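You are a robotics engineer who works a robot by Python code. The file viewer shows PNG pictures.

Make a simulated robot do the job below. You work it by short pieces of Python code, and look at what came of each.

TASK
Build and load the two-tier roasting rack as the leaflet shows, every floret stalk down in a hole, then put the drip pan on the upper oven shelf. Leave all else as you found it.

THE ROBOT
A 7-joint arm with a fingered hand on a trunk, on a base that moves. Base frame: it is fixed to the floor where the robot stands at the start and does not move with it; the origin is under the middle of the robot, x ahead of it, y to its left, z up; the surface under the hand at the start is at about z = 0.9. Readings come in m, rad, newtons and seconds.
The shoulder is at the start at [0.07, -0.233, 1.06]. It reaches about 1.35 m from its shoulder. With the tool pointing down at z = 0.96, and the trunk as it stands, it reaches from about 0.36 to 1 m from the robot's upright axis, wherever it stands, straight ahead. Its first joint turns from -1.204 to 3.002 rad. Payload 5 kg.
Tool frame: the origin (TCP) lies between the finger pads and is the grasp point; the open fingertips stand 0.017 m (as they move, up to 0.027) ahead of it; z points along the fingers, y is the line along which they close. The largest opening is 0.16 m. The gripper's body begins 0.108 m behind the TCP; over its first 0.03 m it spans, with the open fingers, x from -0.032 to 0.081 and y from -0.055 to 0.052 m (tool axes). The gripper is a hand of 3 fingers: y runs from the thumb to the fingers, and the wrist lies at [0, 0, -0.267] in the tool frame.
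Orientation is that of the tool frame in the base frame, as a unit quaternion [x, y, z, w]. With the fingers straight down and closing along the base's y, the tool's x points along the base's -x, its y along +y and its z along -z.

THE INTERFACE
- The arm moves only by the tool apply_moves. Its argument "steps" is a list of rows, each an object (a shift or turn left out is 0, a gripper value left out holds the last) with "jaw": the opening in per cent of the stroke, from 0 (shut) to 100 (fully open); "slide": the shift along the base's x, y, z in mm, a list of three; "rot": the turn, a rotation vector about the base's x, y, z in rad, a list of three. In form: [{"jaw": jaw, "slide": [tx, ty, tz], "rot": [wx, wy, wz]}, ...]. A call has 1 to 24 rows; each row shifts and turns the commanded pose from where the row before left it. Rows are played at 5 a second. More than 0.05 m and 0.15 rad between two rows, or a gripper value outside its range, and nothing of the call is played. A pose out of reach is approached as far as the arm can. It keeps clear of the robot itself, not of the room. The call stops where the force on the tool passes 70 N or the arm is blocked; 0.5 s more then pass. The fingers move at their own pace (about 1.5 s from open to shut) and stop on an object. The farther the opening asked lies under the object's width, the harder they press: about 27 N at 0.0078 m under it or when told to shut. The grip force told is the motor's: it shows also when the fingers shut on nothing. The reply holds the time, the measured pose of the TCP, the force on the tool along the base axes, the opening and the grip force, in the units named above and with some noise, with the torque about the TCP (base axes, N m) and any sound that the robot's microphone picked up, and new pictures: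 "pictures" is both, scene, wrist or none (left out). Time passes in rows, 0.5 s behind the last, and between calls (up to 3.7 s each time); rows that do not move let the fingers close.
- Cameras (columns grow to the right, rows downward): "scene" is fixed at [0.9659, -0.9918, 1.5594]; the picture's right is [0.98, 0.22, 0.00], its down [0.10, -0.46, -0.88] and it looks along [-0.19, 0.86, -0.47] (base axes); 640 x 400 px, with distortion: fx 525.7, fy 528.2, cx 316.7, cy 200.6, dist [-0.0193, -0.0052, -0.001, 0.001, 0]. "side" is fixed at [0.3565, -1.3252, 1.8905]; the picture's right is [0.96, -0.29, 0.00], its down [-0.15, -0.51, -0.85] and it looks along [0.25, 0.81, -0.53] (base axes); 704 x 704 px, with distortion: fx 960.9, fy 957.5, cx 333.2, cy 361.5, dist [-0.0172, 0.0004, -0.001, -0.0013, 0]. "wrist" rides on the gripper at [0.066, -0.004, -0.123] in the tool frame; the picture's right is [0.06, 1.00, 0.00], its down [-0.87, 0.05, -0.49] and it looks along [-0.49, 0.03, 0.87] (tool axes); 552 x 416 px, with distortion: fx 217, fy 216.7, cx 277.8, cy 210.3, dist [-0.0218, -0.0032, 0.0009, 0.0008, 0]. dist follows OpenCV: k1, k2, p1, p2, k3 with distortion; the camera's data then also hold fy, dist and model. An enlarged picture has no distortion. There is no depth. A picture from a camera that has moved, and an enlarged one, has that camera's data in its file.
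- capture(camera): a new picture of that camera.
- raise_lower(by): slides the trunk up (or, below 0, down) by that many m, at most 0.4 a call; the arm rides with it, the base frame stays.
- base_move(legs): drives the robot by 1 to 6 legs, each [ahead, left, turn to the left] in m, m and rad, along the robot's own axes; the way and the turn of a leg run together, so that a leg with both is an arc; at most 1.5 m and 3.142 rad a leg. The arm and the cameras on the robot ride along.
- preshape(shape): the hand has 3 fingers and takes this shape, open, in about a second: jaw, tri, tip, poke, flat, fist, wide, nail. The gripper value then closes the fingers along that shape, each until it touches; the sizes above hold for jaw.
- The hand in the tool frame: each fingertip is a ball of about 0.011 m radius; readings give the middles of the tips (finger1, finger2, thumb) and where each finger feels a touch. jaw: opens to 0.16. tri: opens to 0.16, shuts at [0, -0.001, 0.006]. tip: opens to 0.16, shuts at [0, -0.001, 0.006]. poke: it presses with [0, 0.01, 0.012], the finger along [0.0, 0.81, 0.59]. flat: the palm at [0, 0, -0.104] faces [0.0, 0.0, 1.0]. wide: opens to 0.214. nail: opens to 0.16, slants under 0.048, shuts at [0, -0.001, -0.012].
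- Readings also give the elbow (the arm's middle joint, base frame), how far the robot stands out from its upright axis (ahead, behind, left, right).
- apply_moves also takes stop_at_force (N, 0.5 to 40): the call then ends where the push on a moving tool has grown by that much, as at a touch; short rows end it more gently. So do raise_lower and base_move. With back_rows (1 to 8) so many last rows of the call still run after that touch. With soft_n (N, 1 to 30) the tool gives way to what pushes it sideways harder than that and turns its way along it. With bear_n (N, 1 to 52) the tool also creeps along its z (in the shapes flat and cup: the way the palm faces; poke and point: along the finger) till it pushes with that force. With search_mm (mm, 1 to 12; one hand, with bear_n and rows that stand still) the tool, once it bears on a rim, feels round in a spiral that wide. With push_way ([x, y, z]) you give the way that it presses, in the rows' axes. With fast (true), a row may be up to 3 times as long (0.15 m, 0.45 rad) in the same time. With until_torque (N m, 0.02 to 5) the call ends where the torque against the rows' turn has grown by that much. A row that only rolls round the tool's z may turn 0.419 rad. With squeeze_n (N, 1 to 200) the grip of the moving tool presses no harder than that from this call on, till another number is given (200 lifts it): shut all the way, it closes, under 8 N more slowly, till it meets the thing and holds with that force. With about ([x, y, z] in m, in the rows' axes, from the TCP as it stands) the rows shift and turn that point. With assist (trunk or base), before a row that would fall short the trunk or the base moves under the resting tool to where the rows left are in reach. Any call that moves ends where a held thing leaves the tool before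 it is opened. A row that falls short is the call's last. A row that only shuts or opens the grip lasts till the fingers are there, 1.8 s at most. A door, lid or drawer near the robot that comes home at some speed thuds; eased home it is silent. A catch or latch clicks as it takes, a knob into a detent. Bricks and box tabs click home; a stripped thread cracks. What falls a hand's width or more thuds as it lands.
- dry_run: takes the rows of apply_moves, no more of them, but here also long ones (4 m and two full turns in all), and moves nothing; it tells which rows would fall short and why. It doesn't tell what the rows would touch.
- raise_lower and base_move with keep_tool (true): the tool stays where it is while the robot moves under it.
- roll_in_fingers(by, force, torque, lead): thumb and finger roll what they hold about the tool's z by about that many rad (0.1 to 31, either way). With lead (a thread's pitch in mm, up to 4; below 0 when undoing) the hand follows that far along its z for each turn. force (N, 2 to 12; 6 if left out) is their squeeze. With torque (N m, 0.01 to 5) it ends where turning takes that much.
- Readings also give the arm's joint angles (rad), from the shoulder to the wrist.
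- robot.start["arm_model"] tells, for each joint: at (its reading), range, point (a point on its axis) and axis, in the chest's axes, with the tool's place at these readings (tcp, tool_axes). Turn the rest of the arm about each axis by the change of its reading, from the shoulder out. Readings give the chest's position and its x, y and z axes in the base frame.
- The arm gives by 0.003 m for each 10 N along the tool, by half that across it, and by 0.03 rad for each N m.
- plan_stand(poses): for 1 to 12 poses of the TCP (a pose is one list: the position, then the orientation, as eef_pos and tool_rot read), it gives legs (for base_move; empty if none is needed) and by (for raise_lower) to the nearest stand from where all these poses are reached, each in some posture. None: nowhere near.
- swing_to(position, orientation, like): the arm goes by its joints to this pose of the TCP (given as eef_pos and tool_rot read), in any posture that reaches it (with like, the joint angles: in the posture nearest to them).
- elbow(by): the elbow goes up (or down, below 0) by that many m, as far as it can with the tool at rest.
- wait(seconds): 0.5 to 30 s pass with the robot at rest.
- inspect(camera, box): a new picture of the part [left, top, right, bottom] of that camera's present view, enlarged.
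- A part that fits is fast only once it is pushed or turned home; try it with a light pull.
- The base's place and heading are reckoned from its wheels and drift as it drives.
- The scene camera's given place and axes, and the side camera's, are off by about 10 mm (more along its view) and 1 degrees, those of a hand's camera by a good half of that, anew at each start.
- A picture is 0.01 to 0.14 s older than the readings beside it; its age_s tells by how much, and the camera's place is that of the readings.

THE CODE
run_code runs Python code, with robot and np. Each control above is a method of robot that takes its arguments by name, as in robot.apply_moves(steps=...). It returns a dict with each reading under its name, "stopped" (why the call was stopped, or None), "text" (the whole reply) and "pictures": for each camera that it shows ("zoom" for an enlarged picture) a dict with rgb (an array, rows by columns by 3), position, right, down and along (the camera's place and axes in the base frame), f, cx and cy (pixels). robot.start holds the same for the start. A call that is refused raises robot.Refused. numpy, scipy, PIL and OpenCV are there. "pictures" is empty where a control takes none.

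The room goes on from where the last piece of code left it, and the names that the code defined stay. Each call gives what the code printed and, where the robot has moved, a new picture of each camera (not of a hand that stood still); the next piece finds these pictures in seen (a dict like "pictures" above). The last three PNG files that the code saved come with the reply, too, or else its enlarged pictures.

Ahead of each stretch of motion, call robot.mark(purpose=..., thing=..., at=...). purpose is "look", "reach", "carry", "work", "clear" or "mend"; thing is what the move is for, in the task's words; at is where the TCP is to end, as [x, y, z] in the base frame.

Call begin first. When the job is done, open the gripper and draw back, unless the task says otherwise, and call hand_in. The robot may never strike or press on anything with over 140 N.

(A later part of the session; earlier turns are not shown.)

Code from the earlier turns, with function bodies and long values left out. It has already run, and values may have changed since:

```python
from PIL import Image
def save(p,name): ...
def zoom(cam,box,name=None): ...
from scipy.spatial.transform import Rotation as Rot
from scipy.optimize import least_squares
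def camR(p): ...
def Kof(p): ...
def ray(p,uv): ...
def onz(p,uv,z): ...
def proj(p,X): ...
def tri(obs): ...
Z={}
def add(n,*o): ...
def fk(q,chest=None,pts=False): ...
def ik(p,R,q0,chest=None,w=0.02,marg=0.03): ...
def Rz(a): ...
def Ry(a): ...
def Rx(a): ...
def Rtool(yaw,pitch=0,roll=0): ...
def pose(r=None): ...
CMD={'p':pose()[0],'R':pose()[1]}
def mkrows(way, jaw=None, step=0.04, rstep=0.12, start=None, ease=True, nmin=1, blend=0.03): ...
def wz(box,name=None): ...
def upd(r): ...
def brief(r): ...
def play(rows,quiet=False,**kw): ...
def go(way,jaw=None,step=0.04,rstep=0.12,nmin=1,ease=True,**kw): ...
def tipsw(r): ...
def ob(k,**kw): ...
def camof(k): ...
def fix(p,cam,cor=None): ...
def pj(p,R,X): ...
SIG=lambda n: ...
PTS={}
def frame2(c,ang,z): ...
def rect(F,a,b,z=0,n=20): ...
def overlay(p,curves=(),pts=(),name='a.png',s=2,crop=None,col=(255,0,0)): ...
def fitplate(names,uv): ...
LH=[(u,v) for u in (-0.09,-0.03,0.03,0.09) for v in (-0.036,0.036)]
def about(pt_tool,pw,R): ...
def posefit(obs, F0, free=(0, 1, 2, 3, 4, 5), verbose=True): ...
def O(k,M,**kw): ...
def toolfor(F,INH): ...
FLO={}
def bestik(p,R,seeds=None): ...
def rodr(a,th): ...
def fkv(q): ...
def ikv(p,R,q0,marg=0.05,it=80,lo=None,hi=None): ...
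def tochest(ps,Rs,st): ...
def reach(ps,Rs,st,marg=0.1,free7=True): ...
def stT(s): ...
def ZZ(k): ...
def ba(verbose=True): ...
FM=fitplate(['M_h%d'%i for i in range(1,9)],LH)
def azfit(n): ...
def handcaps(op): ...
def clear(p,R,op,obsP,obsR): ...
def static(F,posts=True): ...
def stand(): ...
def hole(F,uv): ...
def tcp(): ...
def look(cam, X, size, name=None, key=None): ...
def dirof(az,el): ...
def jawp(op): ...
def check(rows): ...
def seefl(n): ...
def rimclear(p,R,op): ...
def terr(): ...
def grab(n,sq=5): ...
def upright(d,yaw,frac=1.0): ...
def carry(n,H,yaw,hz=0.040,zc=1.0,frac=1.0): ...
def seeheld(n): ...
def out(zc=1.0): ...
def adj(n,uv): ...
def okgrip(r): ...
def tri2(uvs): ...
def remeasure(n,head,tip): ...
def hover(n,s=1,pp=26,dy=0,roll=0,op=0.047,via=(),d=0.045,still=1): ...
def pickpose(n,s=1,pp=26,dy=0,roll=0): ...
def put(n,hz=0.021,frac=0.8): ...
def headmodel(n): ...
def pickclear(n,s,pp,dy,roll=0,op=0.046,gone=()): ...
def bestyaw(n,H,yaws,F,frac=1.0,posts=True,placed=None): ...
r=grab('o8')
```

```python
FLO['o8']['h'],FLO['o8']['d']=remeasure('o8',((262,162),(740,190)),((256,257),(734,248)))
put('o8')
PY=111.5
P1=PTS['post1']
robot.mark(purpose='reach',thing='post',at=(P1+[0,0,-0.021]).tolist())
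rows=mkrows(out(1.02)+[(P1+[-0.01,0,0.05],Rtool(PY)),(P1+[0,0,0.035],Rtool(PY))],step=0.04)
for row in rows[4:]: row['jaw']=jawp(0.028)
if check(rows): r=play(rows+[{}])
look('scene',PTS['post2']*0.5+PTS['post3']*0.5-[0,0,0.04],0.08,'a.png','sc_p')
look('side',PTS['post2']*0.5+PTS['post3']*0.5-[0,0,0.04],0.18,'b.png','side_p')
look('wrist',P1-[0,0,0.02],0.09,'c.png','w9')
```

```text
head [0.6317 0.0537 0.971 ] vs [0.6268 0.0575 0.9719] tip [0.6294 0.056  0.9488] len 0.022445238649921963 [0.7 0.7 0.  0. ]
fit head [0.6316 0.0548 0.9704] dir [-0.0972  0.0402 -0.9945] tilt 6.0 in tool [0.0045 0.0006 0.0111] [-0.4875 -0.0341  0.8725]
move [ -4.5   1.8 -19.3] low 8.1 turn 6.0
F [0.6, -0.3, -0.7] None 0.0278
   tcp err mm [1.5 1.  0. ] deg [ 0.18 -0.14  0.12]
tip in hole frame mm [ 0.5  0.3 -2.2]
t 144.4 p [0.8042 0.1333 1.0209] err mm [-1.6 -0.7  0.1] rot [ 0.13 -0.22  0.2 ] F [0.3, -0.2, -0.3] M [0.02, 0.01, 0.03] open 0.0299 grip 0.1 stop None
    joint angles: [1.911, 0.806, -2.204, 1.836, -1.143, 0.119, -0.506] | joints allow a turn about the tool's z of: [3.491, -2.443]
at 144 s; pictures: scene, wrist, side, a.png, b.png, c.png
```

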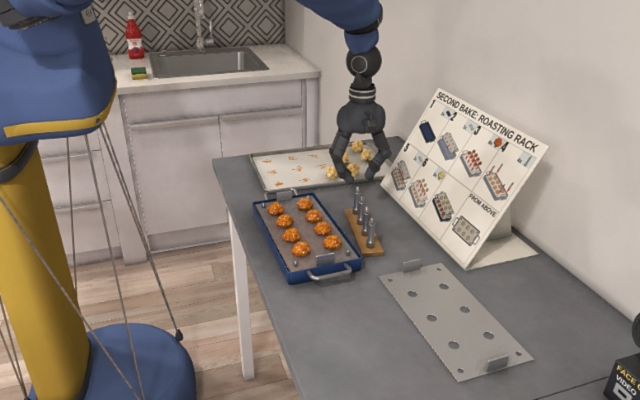

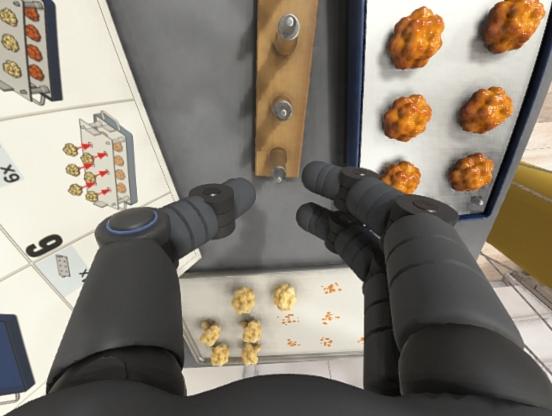

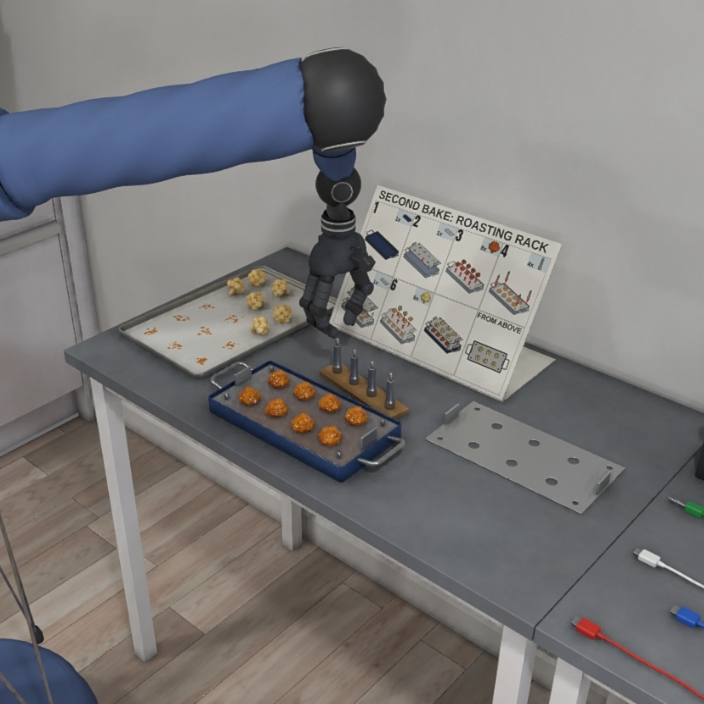

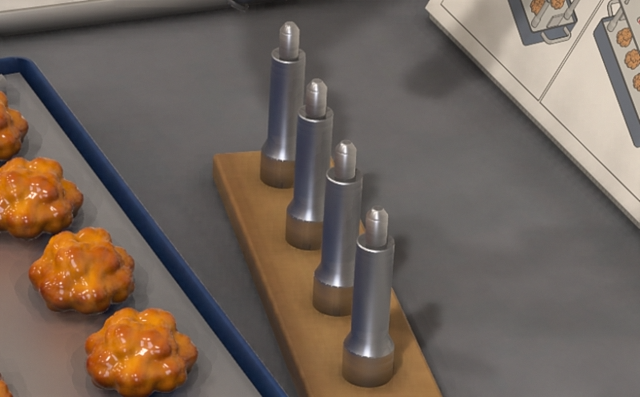

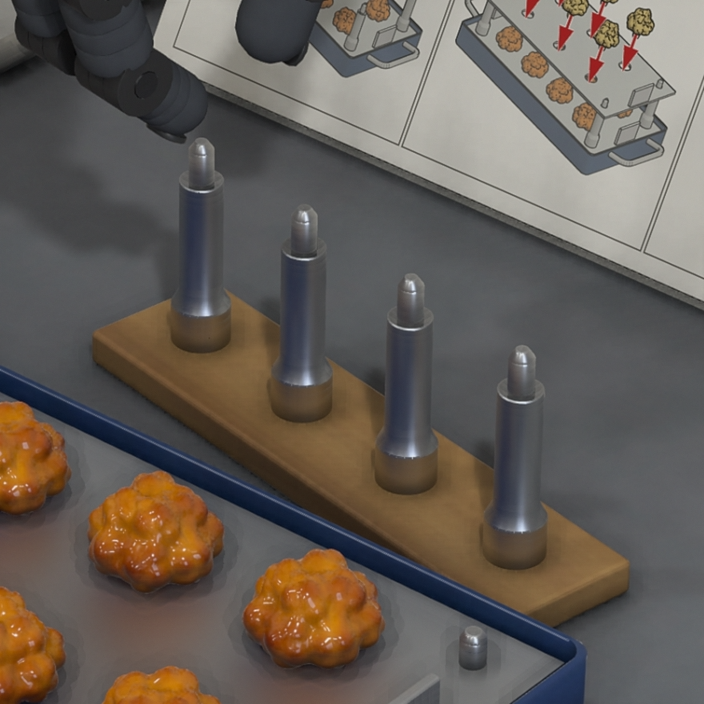

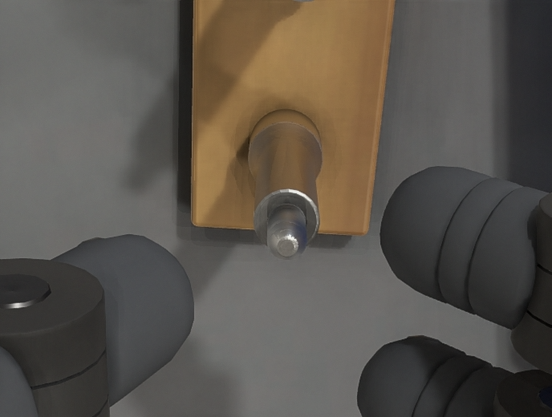

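```python
ob('side_p',post1=(202,141),post2=(305,208),post3=(411,277),post4=(523,349),M_p3=(474,631))
ob('sc_p',post1=(289,24),post2=(316,81),post3=(346,142),post4=(377,209))
ob('w9',post1=(287,244))
look('scene',FM[0]+[0,0,0.01],0.2,'a.png','sc_q');look('side',FM[0]+[0,0,0.01],0.32,'b.png','side_q');Z['w9b']=wz([230,0,330,130],'c.png');Z['w9b']['stand']=1
ba()
for i in range(1,5): print(PTS['post%d'%i])
c=ZZ('side_p');P=PTS['post4']
for z in (0.9735,0.974,0.914,0.912,0.926): print(z,proj(c,[[P[0],P[1],z]]),end=' ')
print(c['f']/np.linalg.norm(P-c['position'])/1000)
```

```text
side [ 0.0044 -0.0054  0.0017 -0.0067 -0.0022 -0.0019] [0.0038 0.0041 0.0028 0.0025 0.0021 0.002 ]
scene [-0.0019  0.0011  0.0007 -0.0072 -0.0048 -0.0117] [0.0027 0.0023 0.0024 0.0019 0.0021 0.0026]
wrist [-0.0015  0.005  -0.0022 -0.0047  0.0084  0.0066] [0.0006 0.0006 0.0006 0.0015 0.0014 0.0011]
{0: array([0.0013, 0.0005, 0.0038]), 1: array([0., 0., 0.])} [0.0006 0.0008 0.0016]
rms 0.410759181434629 [('L_c1', 'side_pl', [0.2, -3.2]), ('post1', 'w4', [-1.3, 2.9]), ('post2', 'w4', [1.4, 2.0])]
[0.8048 0.1327 0.9855]
[0.8232 0.0858 0.9859]
[0.8416 0.0393 0.986 ]
[ 0.8602 -0.0063  0.9854]
0.9735 [[520.8035 382.9039]] 0.974 [[520.8591 381.4699]] 0.914 [[514.3109 550.3581]] 0.912 [[514.0968 555.8789]] 0.926 [[515.6008 517.0881]] 3.435543610443209
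at 144 s; pictures: a.png, b.png, c.png
```

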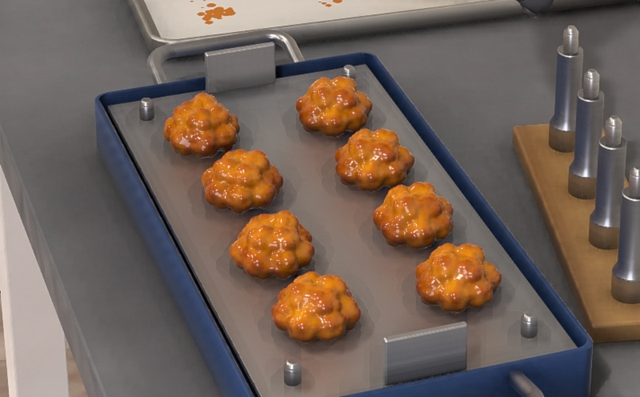

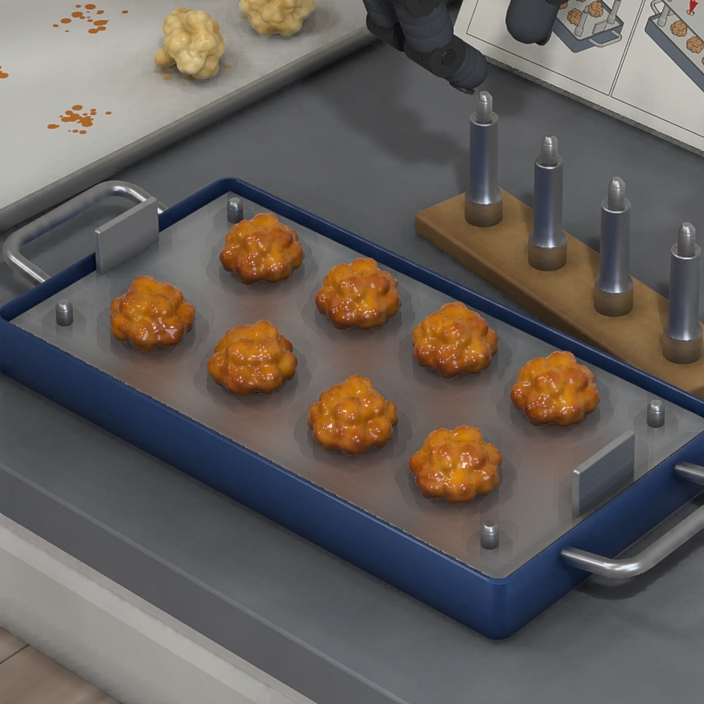

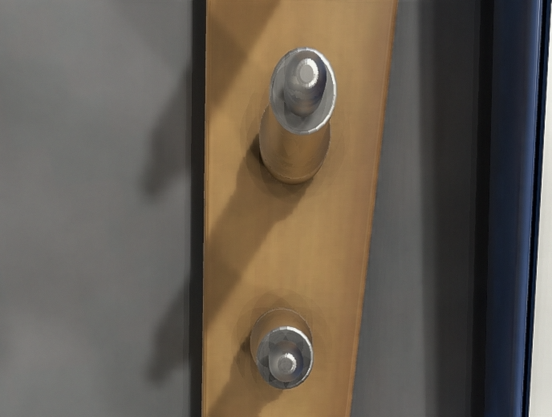

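```python
ob('sc_q',M_p1=(145,100),M_p2=(350,68),M_p3=(528,315),M_p4=(292,362));ob('side_q',M_p1=(64,303),M_p2=(234,200),M_p3=(656,402),M_p4=(490,524));ob('w9b',post3=(307,73),post2=(286,363))
ba(False);FM=fitplate(['M_h%d'%i for i in range(1,9)],LH)
for i in range(1,5): print(PTS['M_p%d'%i],(PTS['M_p%d'%i]-FM[0])@FM[1],PTS['post%d'%i])
def postgrab(i,sq=6):
    P=PTS['post%d'%i];R=CMD['R'];p=np.r_[P[:2],0.9575]-R@[0,0.0035,0]
    r=go([(p+[0,0,0.035],R),(p,R)],step=0.02,quiet=True);terr()
    r=play([{'jaw':0}],squeeze_n=sq);print(r['fingertips']);p,R=tcp()
    return r,(np.r_[P[:2],0.9135]-p)@R
r,PB=postgrab(1);print(PB)
robot.mark(purpose='carry',thing='post',at=(PTS['M_p2']+[0,0,0.033]).tolist())
r=go([(CMD['p']+[0,0,0.022],CMD['R'])],step=0.008,stop_at_force=6)
look('scene',PTS['post1']-[0,0,0.03],0.08,'a.png');look('side',PTS['post1']-[0,0,0.03],0.08,'b.png');look('wrist',CMD['p'],0.07,'c.png')
```

```text
[  0.7026   0.0015 -56.9676   0.997 ] 0.0006355776954491896 0.9300006173169664
[0.5832 0.0775 0.9413] [-0.1288 -0.0586  0.0113] [0.8046 0.133  0.9855]
[0.6805 0.1436 0.9397] [-0.1312  0.0589  0.0097] [0.823  0.0864 0.9857]
[ 0.8216 -0.0773  0.9416] [0.1308 0.0568 0.0116] [0.8414 0.0402 0.9856]
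[ 0.7247 -0.14    0.941 ] [ 0.1306 -0.0586  0.011 ] [ 0.86   -0.0058  0.9852]
   tcp err mm [ 0.2  1.6 -2. ] deg [ 0.09 -0.12  0.12]
t 147.6 p [0.8074 0.1346 0.9579] err mm [-0.5  0.3  0.4] rot [ 0.13 -0.22  0.2 ] F [1.2, 0.1, -0.3] M [0.01, -0.01, -0.02] open 0.0 grip 6.2 stop None
    mean force: [0.07, -0.2, 0.09] | touch: [[0.0077, 0.0053, 0.0076], [-0.007, 0.0053, 0.0065], [0.0002, -0.0036, 0.0046]] | joint angles: [1.798, 0.801, -2.171, 1.792, -1.112, 0.051, -0.532] | joints allow a turn about the tool's z of: [3.665, -2.443]
[[0.0148, 0.0096, 0.0075], [-0.0148, 0.0101, 0.006], [-0.0001, -0.014, 0.0051]]
[0.0014 0.0042 0.0423]
t 148.9 p [0.8087 0.1361 0.9801] err mm [0.8 1.8 0.6] rot [ 0.13 -0.22  0.2 ] F [0.2, -0.8, -0.1] M [-0.02, -0.03, -0.03] open 0.0005 grip 3.7 stop None
    touch: [[0.0061, 0.007, 0.0064], [-0.0071, 0.0068, 0.0059], [0.0005, -0.0011, 0.0041]] | joint angles: [1.826, 0.808, -2.159, 1.805, -1.14, 0.07, -0.527] | joints allow a turn about the tool's z of: [3.491, -2.443]
at 149 s; pictures: scene, wrist, side, a.png, b.png, c.png
```

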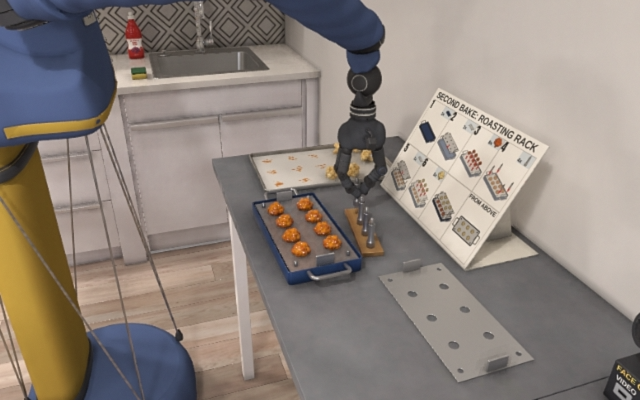

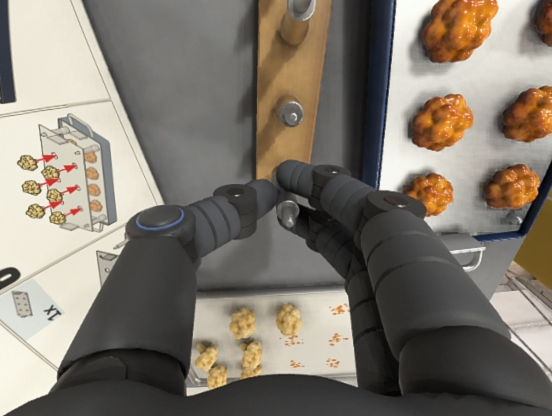

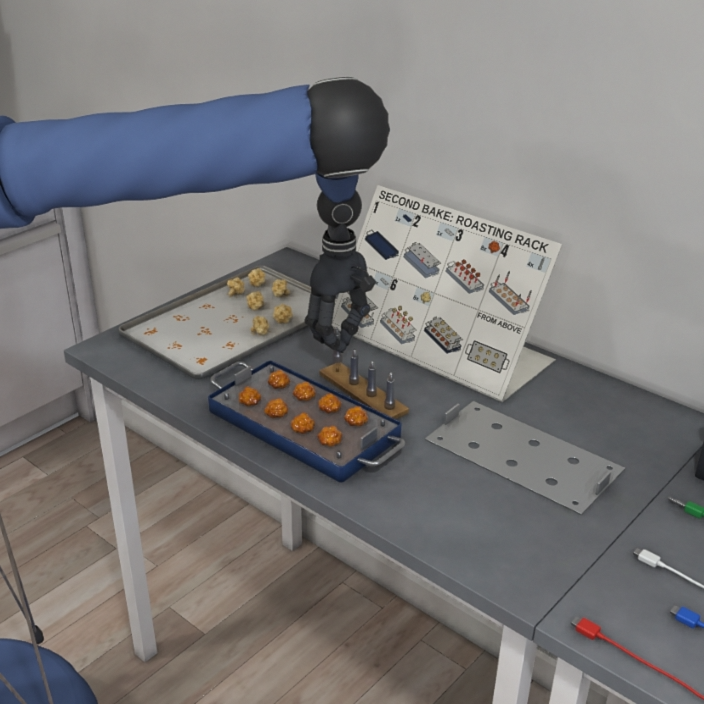

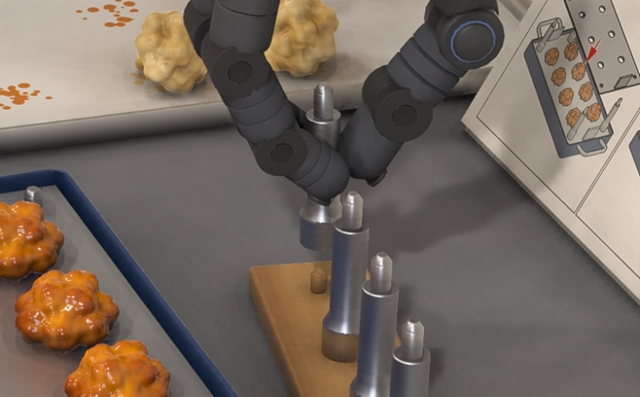

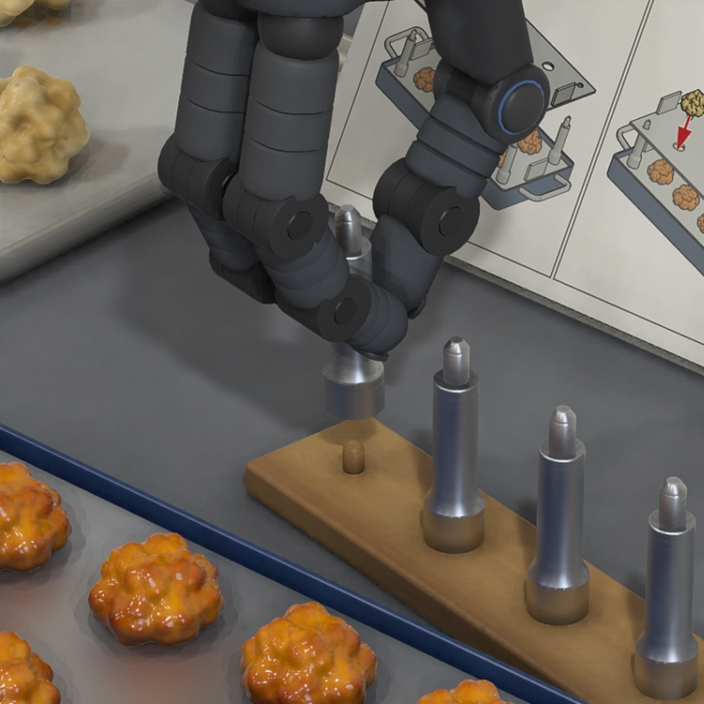

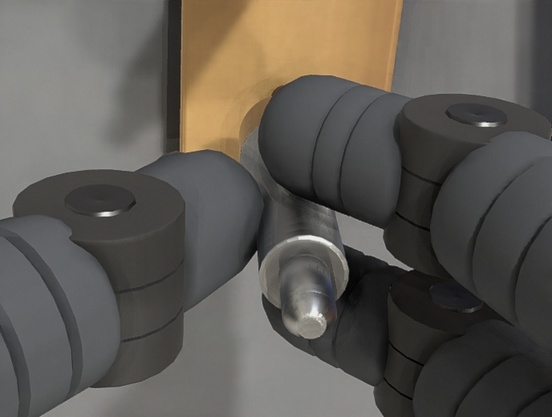

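```python
PIN={i:PTS['M_p%d'%i].copy() for i in range(1,5)}
PIN[2]=(PIN[2]+FM[0]+FM[1]@[-0.130,0.058,0.011])/2;PIN[1]=(PIN[1]+FM[0]+FM[1]@[-0.130,-0.058,0.011])/2
PO={'b':np.array([0.0,0.0045,0.0425]),'d':np.array([0,0,1.])}
def postcarry(j,yaw=None,zc=1.01):
    PO['j']=j;R=upright(PO['d'],yaw if yaw is not None else PY);p=np.r_[PIN[j][:2],0.9465]-R@PO['b'];p0=CMD['p'];u=p-p0;u[2]=0;u/=np.linalg.norm(u)
    way=[(np.r_[p0[:2],zc-0.008],CMD['R']),(np.r_[(p0+0.02*u)[:2],zc],CMD['R']),(np.r_[(p-0.012*u)[:2],zc],R),(p+[0,0,0.01],R),(p,R)]
    rows=mkrows(way,step=0.03)
    if check(rows): r=play(rows+[{}]);seepost()
def seepost():
    p,R=terr();B=p+R@PO['b'];T=B-0.072*R@PO['d'];ims=[];M=(B+T)/2-[0,0,0.008]
    for cam,k in(('scene','sc_t'),('side','side_t')):
        c=look(cam,M,0.05,key=k);uv=proj(c,M)[0].astype(int);s=3 if cam=='scene' else 2;w,h=(60,110) if cam=='scene' else (110,165)
        im=overlay(c,[],[T,foot(B,c),PIN[PO['j']]],name=None,s=s);x0=max(0,min(uv[0]-w,c['rgb'].shape[1]-2*w));y0=max(0,min(uv[1]-h,c['rgb'].shape[0]-2*h))
        ims.append(im[y0*s:(y0+2*h)*s,x0*s:(x0+2*w)*s]);Z[k]['crop']=(x0,y0,s);Z[k]['off']=360*(cam=='side')
        print(cam,'predicted top, foot, pin',(((proj(c,[T,foot(B,c),PIN[PO['j']]])-[x0,y0])+.5)*s-.5+[Z[k]['off'],0]).round(0).tolist())
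    c=look('wrist',p,0.07,key='wp');w=overlay(c,[],[T],name=None,s=1)[:,126:426];print('wrist top',(proj(c,T)-[126,0]+[800,0]).round(0))
    Image.fromarray(np.hstack(ims+[np.vstack([w,np.zeros((660-416,300,3),np.uint8)])])).save('a.png')
def foot(B,c):
    v=c['position']-B;v[2]=0;return B+0.0095*v/np.linalg.norm(v)
postcarry(2)
```

```text
code47:8: RuntimeWarning: invalid value encountered in divide
  return Rot.from_rotvec(ax/np.linalg.norm(ax)*ang*frac).as_matrix()@R
numpy/linalg/_linalg.py:2431: RuntimeWarning: invalid value encountered in det
  r = _umath_linalg.det(a, signature=signature)
Traceback (most recent call last):
  File "code69", line 21, in <module>
    postcarry(2)
    ~~~~~~~~~^^^
  File "code69", line 8, in postcarry
    rows=mkrows(way,step=0.03)
  File "code8", line 35, in mkrows
    seg=[max(np.linalg.norm(Ps[i+1]-Ps[i])/step,np.linalg.norm(Rot.from_matrix(Rs[i+1]@Rs[i].T).as_rotvec())/rstep,1e-3) for i in range(len(way))]
                                                               ~~~~~~~~~~~~~~~^^^^^^^^^^^^^^^^^
numpy.linalg.LinAlgError: SVD did not converge
at 149 s; pictures: none, as the robot has not moved
```

```python
def upright(d,yaw,frac=1.0):
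    R=Rtool(yaw);w=R@d;ax=np.cross(w,[0,0,-1]);n=np.linalg.norm(ax)
    if n<1e-6: return R
    return Rot.from_rotvec(ax/n*np.arctan2(n,-w[2])*frac).as_matrix()@R
def uvof(k,uv): x0,y0,s=Z[k]['crop'];return (np.array(uv,float)-[Z[k]['off'],0]+.5)/s-.5+[x0,y0]
def postfit(sc=(None,None),sd=(None,None),wt=None):
    p,R=tcp();B0=p+R@PO['b'];d0=R@PO['d'];cs={'sc_t':ZZ('sc_t'),'side_t':ZZ('side_t')};cw=ZZ('wp')
    def fn(x):
        B=x[:3];d=np.r_[x[3:],-1];d/=np.linalg.norm(d);T=B-0.072*d;res=list((B-B0)/0.006)+list((d-d0)[:2]/0.15)
        for k,(t,f) in zip(cs,(sc,sd)):
            c=cs[k];m=np.linalg.norm(B-c['position'])/c['f']/0.0004
            if t is not None: res+=list((proj(c,T)[0]-uvof(k,t))*m)
            if f is not None: res+=list((proj(c,foot(B,c))[0]-uvof(k,f))*m)
        if wt is not None: res+=list((proj(cw,T)[0]-(np.array(wt)-[800,0]+[126,0]))*np.linalg.norm(T-cw['position'])/cw['f']/0.001)
        return res
    s=least_squares(fn,np.r_[B0,d0[:2]],x_scale=[.001]*3+[.1,.1]);d=np.r_[s.x[3:],-1];d/=np.linalg.norm(d)
    PO['b']=(s.x[:3]-p)@R;PO['d']=R.T@d
    print('foot',s.x[:3],'to pin mm',np.round((PIN[PO['j']]-s.x[:3])*1000,1),'tilt',np.degrees(d[:2]).round(1),'in tool',PO['b'],PO['d'],'res',np.round(s.fun[5:],1))
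seepost()
```

```text
tcp err mm [1.1 1.7 1.5] deg [ 0.11 -0.18  0.2 ]
scene predicted top, foot, pin [[197.0, 43.0], [173.0, 547.0], [-688.0, 371.0]]
side predicted top, foot, pin [[582.0, 87.0], [582.0, 516.0], [-204.0, 568.0]]
wrist top [[986. 305.]]
Traceback (most recent call last):
  File "code70", line 20, in <module>
    seepost()
    ~~~~~~~^^
  File "code69", line 18, in seepost
    Image.fromarray(np.hstack(ims+[np.vstack([w,np.zeros((660-416,300,3),np.uint8)])])).save('a.png')
                    ~~~~~~~~~^^^^^^^^^^^^^^^^^^^^^^^^^^^^^^^^^^^^^^^^^^^^^^^^^^^^^^^^^
ValueError: all the input array dimensions except for the concatenation axis must match exactly, but along dimension 0, the array at index 0 has size 660 and the array at index 2 has size 661
at 149 s; pictures: 328_zoom.png, 329_zoom.png, 331_zoom.png
```

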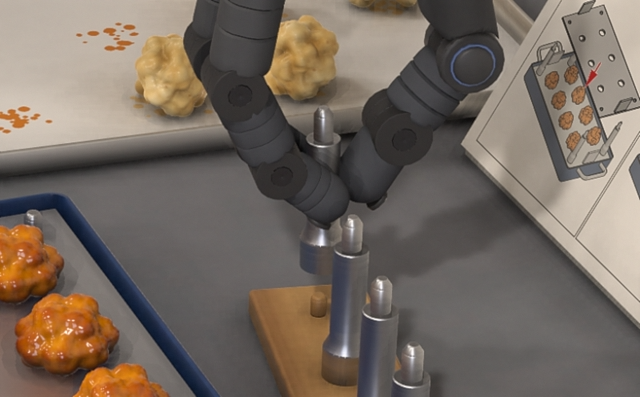

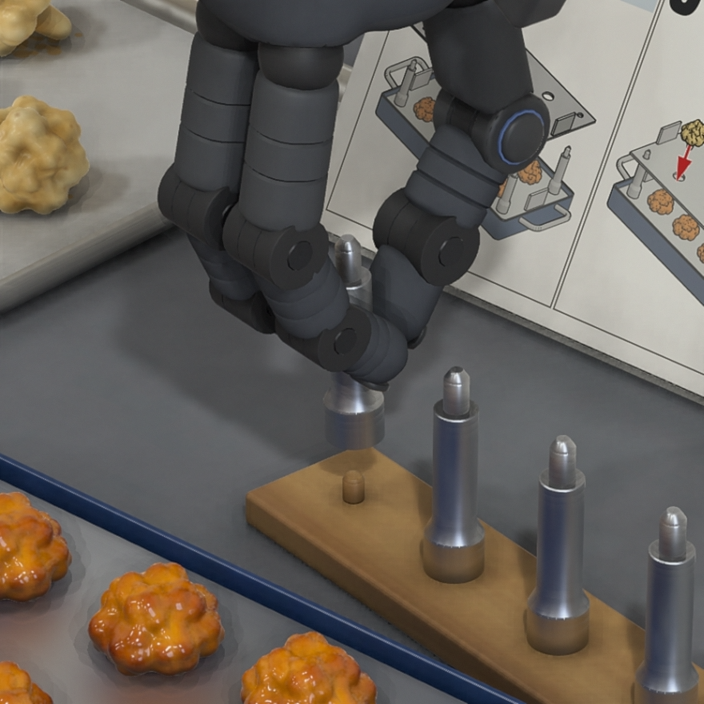

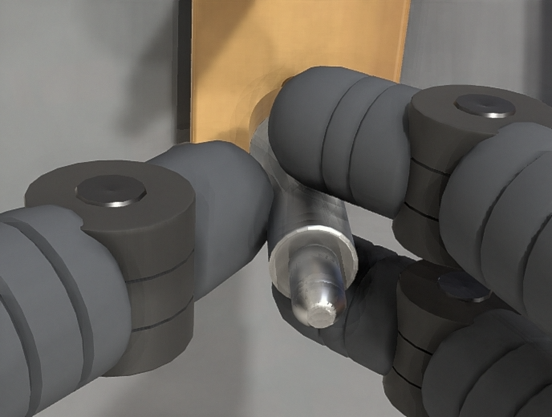

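```python
for k in('sc_t','side_t'): Z[k]['crop']=(0,0,1);Z[k]['off']=0
postfit(((323,108),(317,275)),((346,237),(354,450)),(322+674,314))
def seepost():
    p,R=terr();B=p+R@PO['b'];T=B-0.072*R@PO['d'];ims=[];M=(B+T)/2-[0,0,0.008]
    for cam,k in(('scene','sc_t'),('side','side_t')):
        c=look(cam,M,0.05,key=k);uv=proj(c,M)[0].astype(int);s=3 if cam=='scene' else 2;w,h=(60,110) if cam=='scene' else (110,165)
        im=overlay(c,[],[T,foot(B,c),PIN[PO['j']]],name=None,s=s);x0=max(0,min(uv[0]-w,c['rgb'].shape[1]-2*w));y0=max(0,min(uv[1]-h,c['rgb'].shape[0]-2*h))
        ims.append(im[y0*s:(y0+2*h)*s,x0*s:(x0+2*w)*s]);Z[k]['crop']=(x0,y0,s);Z[k]['off']=360*(cam=='side')
        print(cam,'predicted top, foot, pin',(((proj(c,[T,foot(B,c),PIN[PO['j']]])-[x0,y0])+.5)*s-.5+[Z[k]['off'],0]).round(0).tolist())
    c=look('wrist',p,0.07,key='wp');w=overlay(c,[],[T],name=None,s=1)[:416,126:426];print('wrist top',(proj(c,T)-[126,0]+[800,0]).round(0))
    Image.fromarray(np.hstack(ims+[np.vstack([w,np.zeros((660-len(w),300,3),np.uint8)])])).save('a.png')
postcarry(2)
```

```text
foot [0.8043 0.1341 0.9366] to pin mm [-123.9    8.7    3.8] tilt [ 1.4 -0.3] in tool [-0.      0.0052  0.0444] [ 0.0149 -0.0175  0.9997] res [-0.4 -1.8  1.7  0.1  0.5  0.3 -1.5  1.3  0.3 -1.2]
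t 150.7 p [0.6872 0.1453 0.9919] err mm [0.9 0.9 1.1] rot [-0.1  -0.36  0.1 ] F [-0.2, -0.5, -0.9] M [-0.02, 0.01, 0.01] open 0.0005 grip 4.6 stop None
    touch: [[0.0059, 0.007, 0.0062], [-0.0068, 0.0076, 0.0055], [0.0003, -0.0014, 0.0052]] | joint angles: [1.819, 0.833, -2.121, 2.066, -1.166, -0.012, -0.305] | joints allow a turn about the tool's z of: [3.316, -2.618]
   tcp err mm [1.  1.3 0.1] deg [ 0.03 -0.2  -0.01]
scene predicted top, foot, pin [[183.0, 43.0], [185.0, 542.0], [175.0, 553.0]]
side predicted top, foot, pin [[571.0, 84.0], [590.0, 518.0], [585.0, 524.0]]
wrist top [[998. 305.]]
at 151 s; pictures: scene, wrist, side, a.png
```

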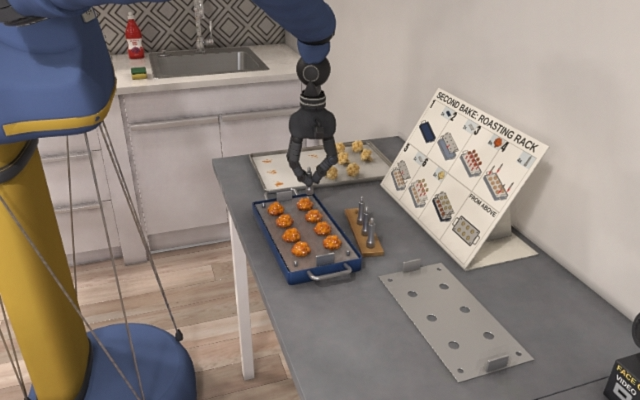

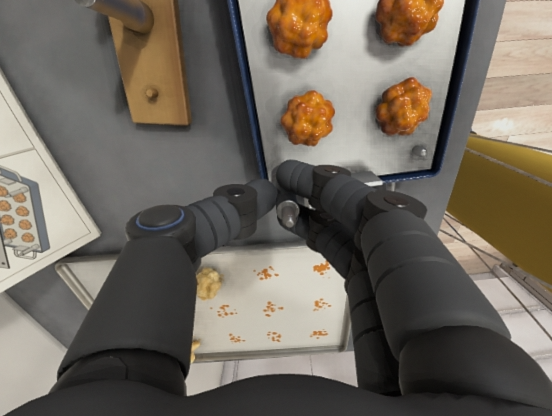

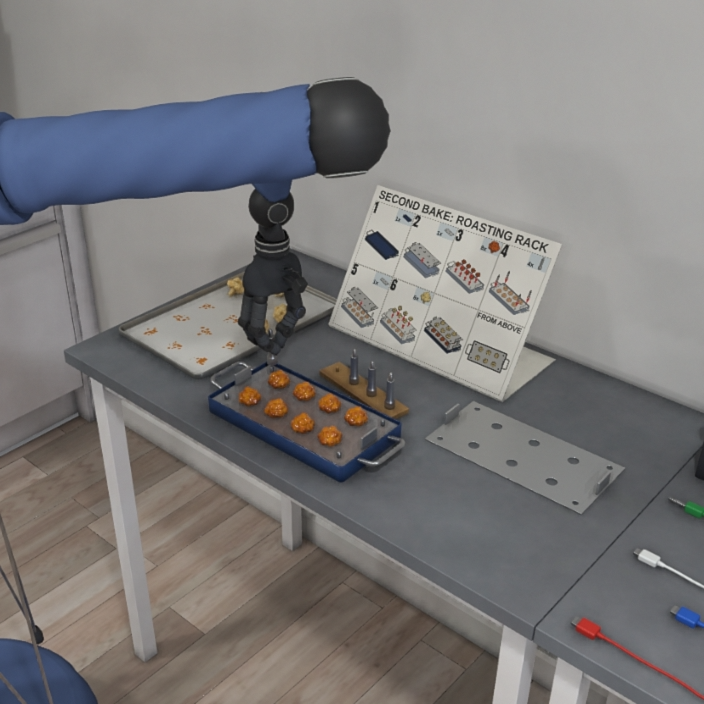

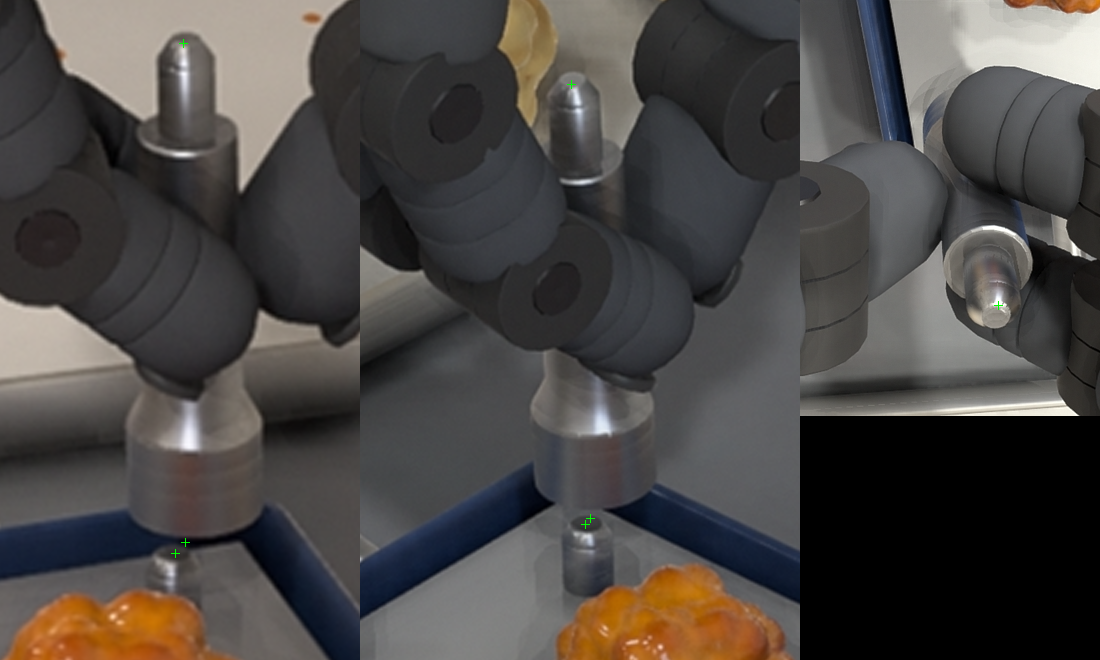

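```python
postfit(((185,38),(195,537)),((572,79),(595,511)),(996,314))
def postdown(zb=0.9285):
    p,R=tcp();B=p+R@PO['b'];d=np.r_[PIN[PO['j']][:2]-B[:2],0];dz=zb-B[2];z1=min(0.9435-B[2],0)
    r=go([(CMD['p']+d+[0,0,z1],CMD['R'])],nmin=2,quiet=True) if np.linalg.norm(d)>0.0012 else None
    p,R=tcp();B=p+R@PO['b'];d=np.r_[PIN[PO['j']][:2]-B[:2],0];print('left to pin',np.round(d*1000,1),B[2])
    if r is None or np.linalg.norm(d)<0.0008: d=d*0.5
    r=go([(CMD['p']+d+[0,0,-0.002],CMD['R']),(CMD['p']+d+[0,0,zb-B[2]],CMD['R'])],step=0.004,stop_at_force=2.5)
    p,R=tcp();B=p+R@PO['b'];print('foot',B,np.round((PIN[PO['j']]-B)*1000,1));seepost();return B
B=postdown()
```

```text
foot [0.6827 0.1452 0.947 ] to pin mm [-2.2 -2.4 -6.7] tilt [0.9 0.3] in tool [-0.0006  0.0038  0.0439] [ 0.0157 -0.031   0.9994] res [ 0.3 -0.  -0.2 -0.  -0.4  0.1  0.2 -0.2 -0.2 -0.5]
left to pin [-0.2 -0.4  0. ] 0.945369587171594
t 153.2 p [0.6842 0.1423 0.9739] err mm [0.2 0.5 3.5] rot [ 0.13 -0.23  0.1 ] F [0.4, 1.1, 0.1] M [-0.03, -0.01, -0.02] open 0.0008 grip 4.4 stop stopped in row 6: the force on the tool changed by as much as was asked; the commanded pose now lies on the row's line, as far along as the tool got
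    touch: [[0.0054, 0.0054, 0.0066], [-0.0068, 0.0071, 0.0061], [0.0001, -0.0021, 0.0055]] | joint angles: [1.791, 0.834, -2.126, 2.059, -1.15, -0.037, -0.314] | joints allow a turn about the tool's z of: [3.316, -2.618] | heard: snap | stopped in row 6: the force on the tool changed by as much as was asked; the commanded pose now lies on the row's line, as far along as the tool got
foot [0.681  0.1428 0.9299] [-0.5 -0.  10.5]
   tcp err mm [ 1.3  1.  -0.2] deg [-0.02  0.01  0.04]
scene predicted top, foot, pin [[178.0, 50.0], [187.0, 541.0], [183.0, 443.0]]
side predicted top, foot, pin [[568.0, 88.0], [592.0, 516.0], [585.0, 426.0]]
wrist top [[995. 311.]]
at 153 s; pictures: scene, wrist, side, a.png
```

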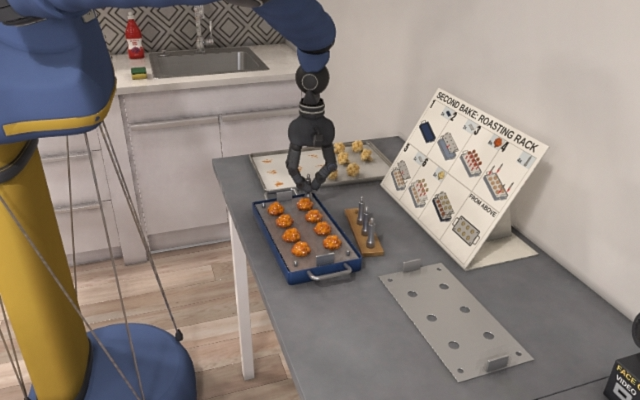

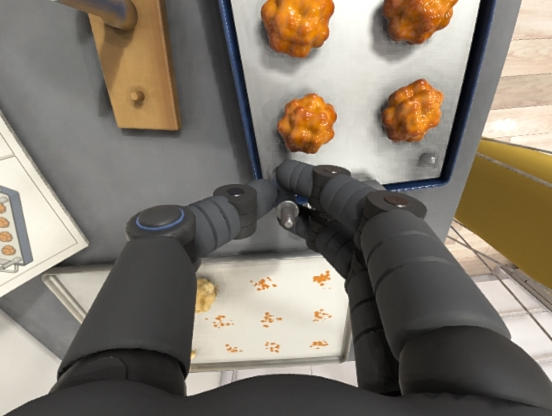

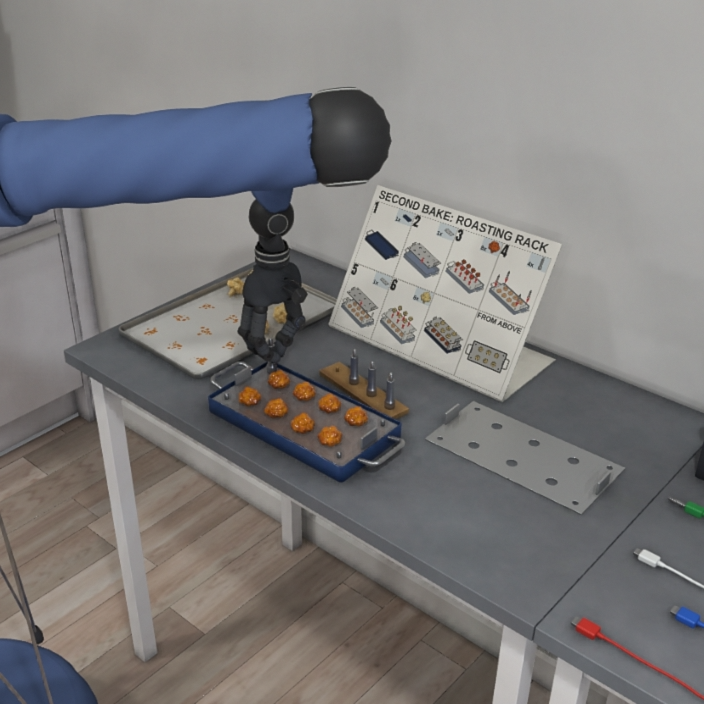

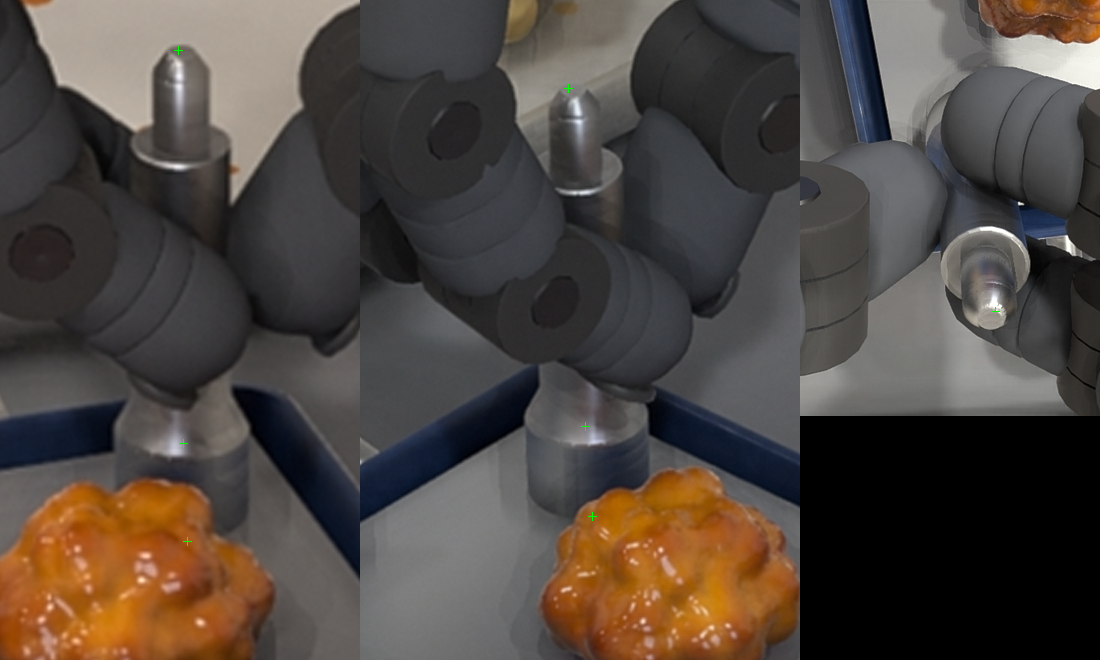

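```python
def nextpost(i,j):
    robot.mark(purpose='clear',thing='post',at=[CMD['p'][0],CMD['p'][1],1.03])
    play([{'jaw':jawp(0.028)}],quiet=True)
    P=PTS['post%d'%i];R=Rtool(PY);p=np.r_[P[:2],0.9575]-R@[0,0.004,0];p0=CMD['p'];u=p-p0;u[2]=0;u/=np.linalg.norm(u)
    robot.mark(purpose='reach',thing='post',at=p.tolist())
    rows=mkrows([(np.r_[p0[:2],1.022],CMD['R']),(np.r_[(p0+0.015*u)[:2],1.034],R),(np.r_[(p-0.015*u)[:2],1.028],R),(np.r_[p[:2],1.012],R),(np.r_[p[:2],0.99],R)],step=0.03)+mkrows([(p,R)],start=(np.r_[p[:2],0.99],R),step=0.02)
    if not check(rows): return
    r=play(rows);terr()
    r=play([{'jaw':0}],squeeze_n=7);p,R=tcp();print((np.r_[P[:2],0.9135]-p)@R)
    PO['b']=np.array([-0.0004,0.0042,((np.r_[P[:2],0.9135]-p)@R)[2]]);PO['d']=np.array([0.008,-0.02,1]);PO['d']/=np.linalg.norm(PO['d'])
    robot.mark(purpose='carry',thing='post',at=(PIN[j]+[0,0,0.033]).tolist())
    r=go([(CMD['p']+[0,0,0.014],CMD['R'])],step=0.008,quiet=True,ease=False)
    postcarry(j,zc=1.012)
nextpost(2,1)
```

```text
t 157.1 p [0.8272 0.0888 0.9574] err mm [ 0.4  0.9 -0.1] rot [ 0.19 -0.13  0.1 ] F [-0.4, -0.1, 0.8] M [0.0, -0.04, -0.03] open 0.0284 grip 0.0 stop None
    joint angles: [1.782, 0.873, -2.164, 1.765, -1.122, 0.045, -0.625] | joints allow a turn about the tool's z of: [3.665, -2.443]
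   tcp err mm [ 0.3 -0.2  0.1] deg [0.26 0.05 0.09]
t 158.6 p [0.8287 0.0892 0.9582] err mm [1.9 1.3 0.7] rot [ 0.19 -0.13  0.1 ] F [-0.9, -0.2, 0.7] M [0.02, 0.02, 0.01] open 0.0 grip 5.4 stop None
    mean force: [-0.12, -0.05, 0.31] | touch: [[0.0052, 0.0064, 0.0072], [-0.0072, 0.0063, 0.0074], [0.0004, -0.003, 0.0055]] | joint angles: [1.782, 0.873, -2.162, 1.765, -1.122, 0.045, -0.625] | joints allow a turn about the tool's z of: [3.665, -2.443]
[0.0005 0.0054 0.0451]
t 162.0 p [0.5879 0.0814 0.9905] err mm [-0.3  2.1 -1. ] rot [-0.15 -0.03  0.01] F [0.5, 0.1, -0.2] M [-0.01, -0.02, 0.01] open 0.0 grip 4.9 stop None
    touch: [[0.0065, 0.0064, 0.0048], [-0.0073, 0.0085, 0.0066], [0.0002, 0.0001, 0.0053]] | joint angles: [1.827, 0.942, -2.143, 2.316, -1.201, -0.113, -0.18] | joints allow a turn about the tool's z of: [3.142, -2.793]
   tcp err mm [1.3 0.8 0.4] deg [-0.05 -0.08 -0.07]
scene predicted top, foot, pin [[169.0, 40.0], [193.0, 548.0], [182.0, 553.0]]
side predicted top, foot, pin [[562.0, 76.0], [595.0, 528.0], [586.0, 528.0]]
wrist top [[992. 302.]]
at 162 s; pictures: scene, wrist, side, a.png
```

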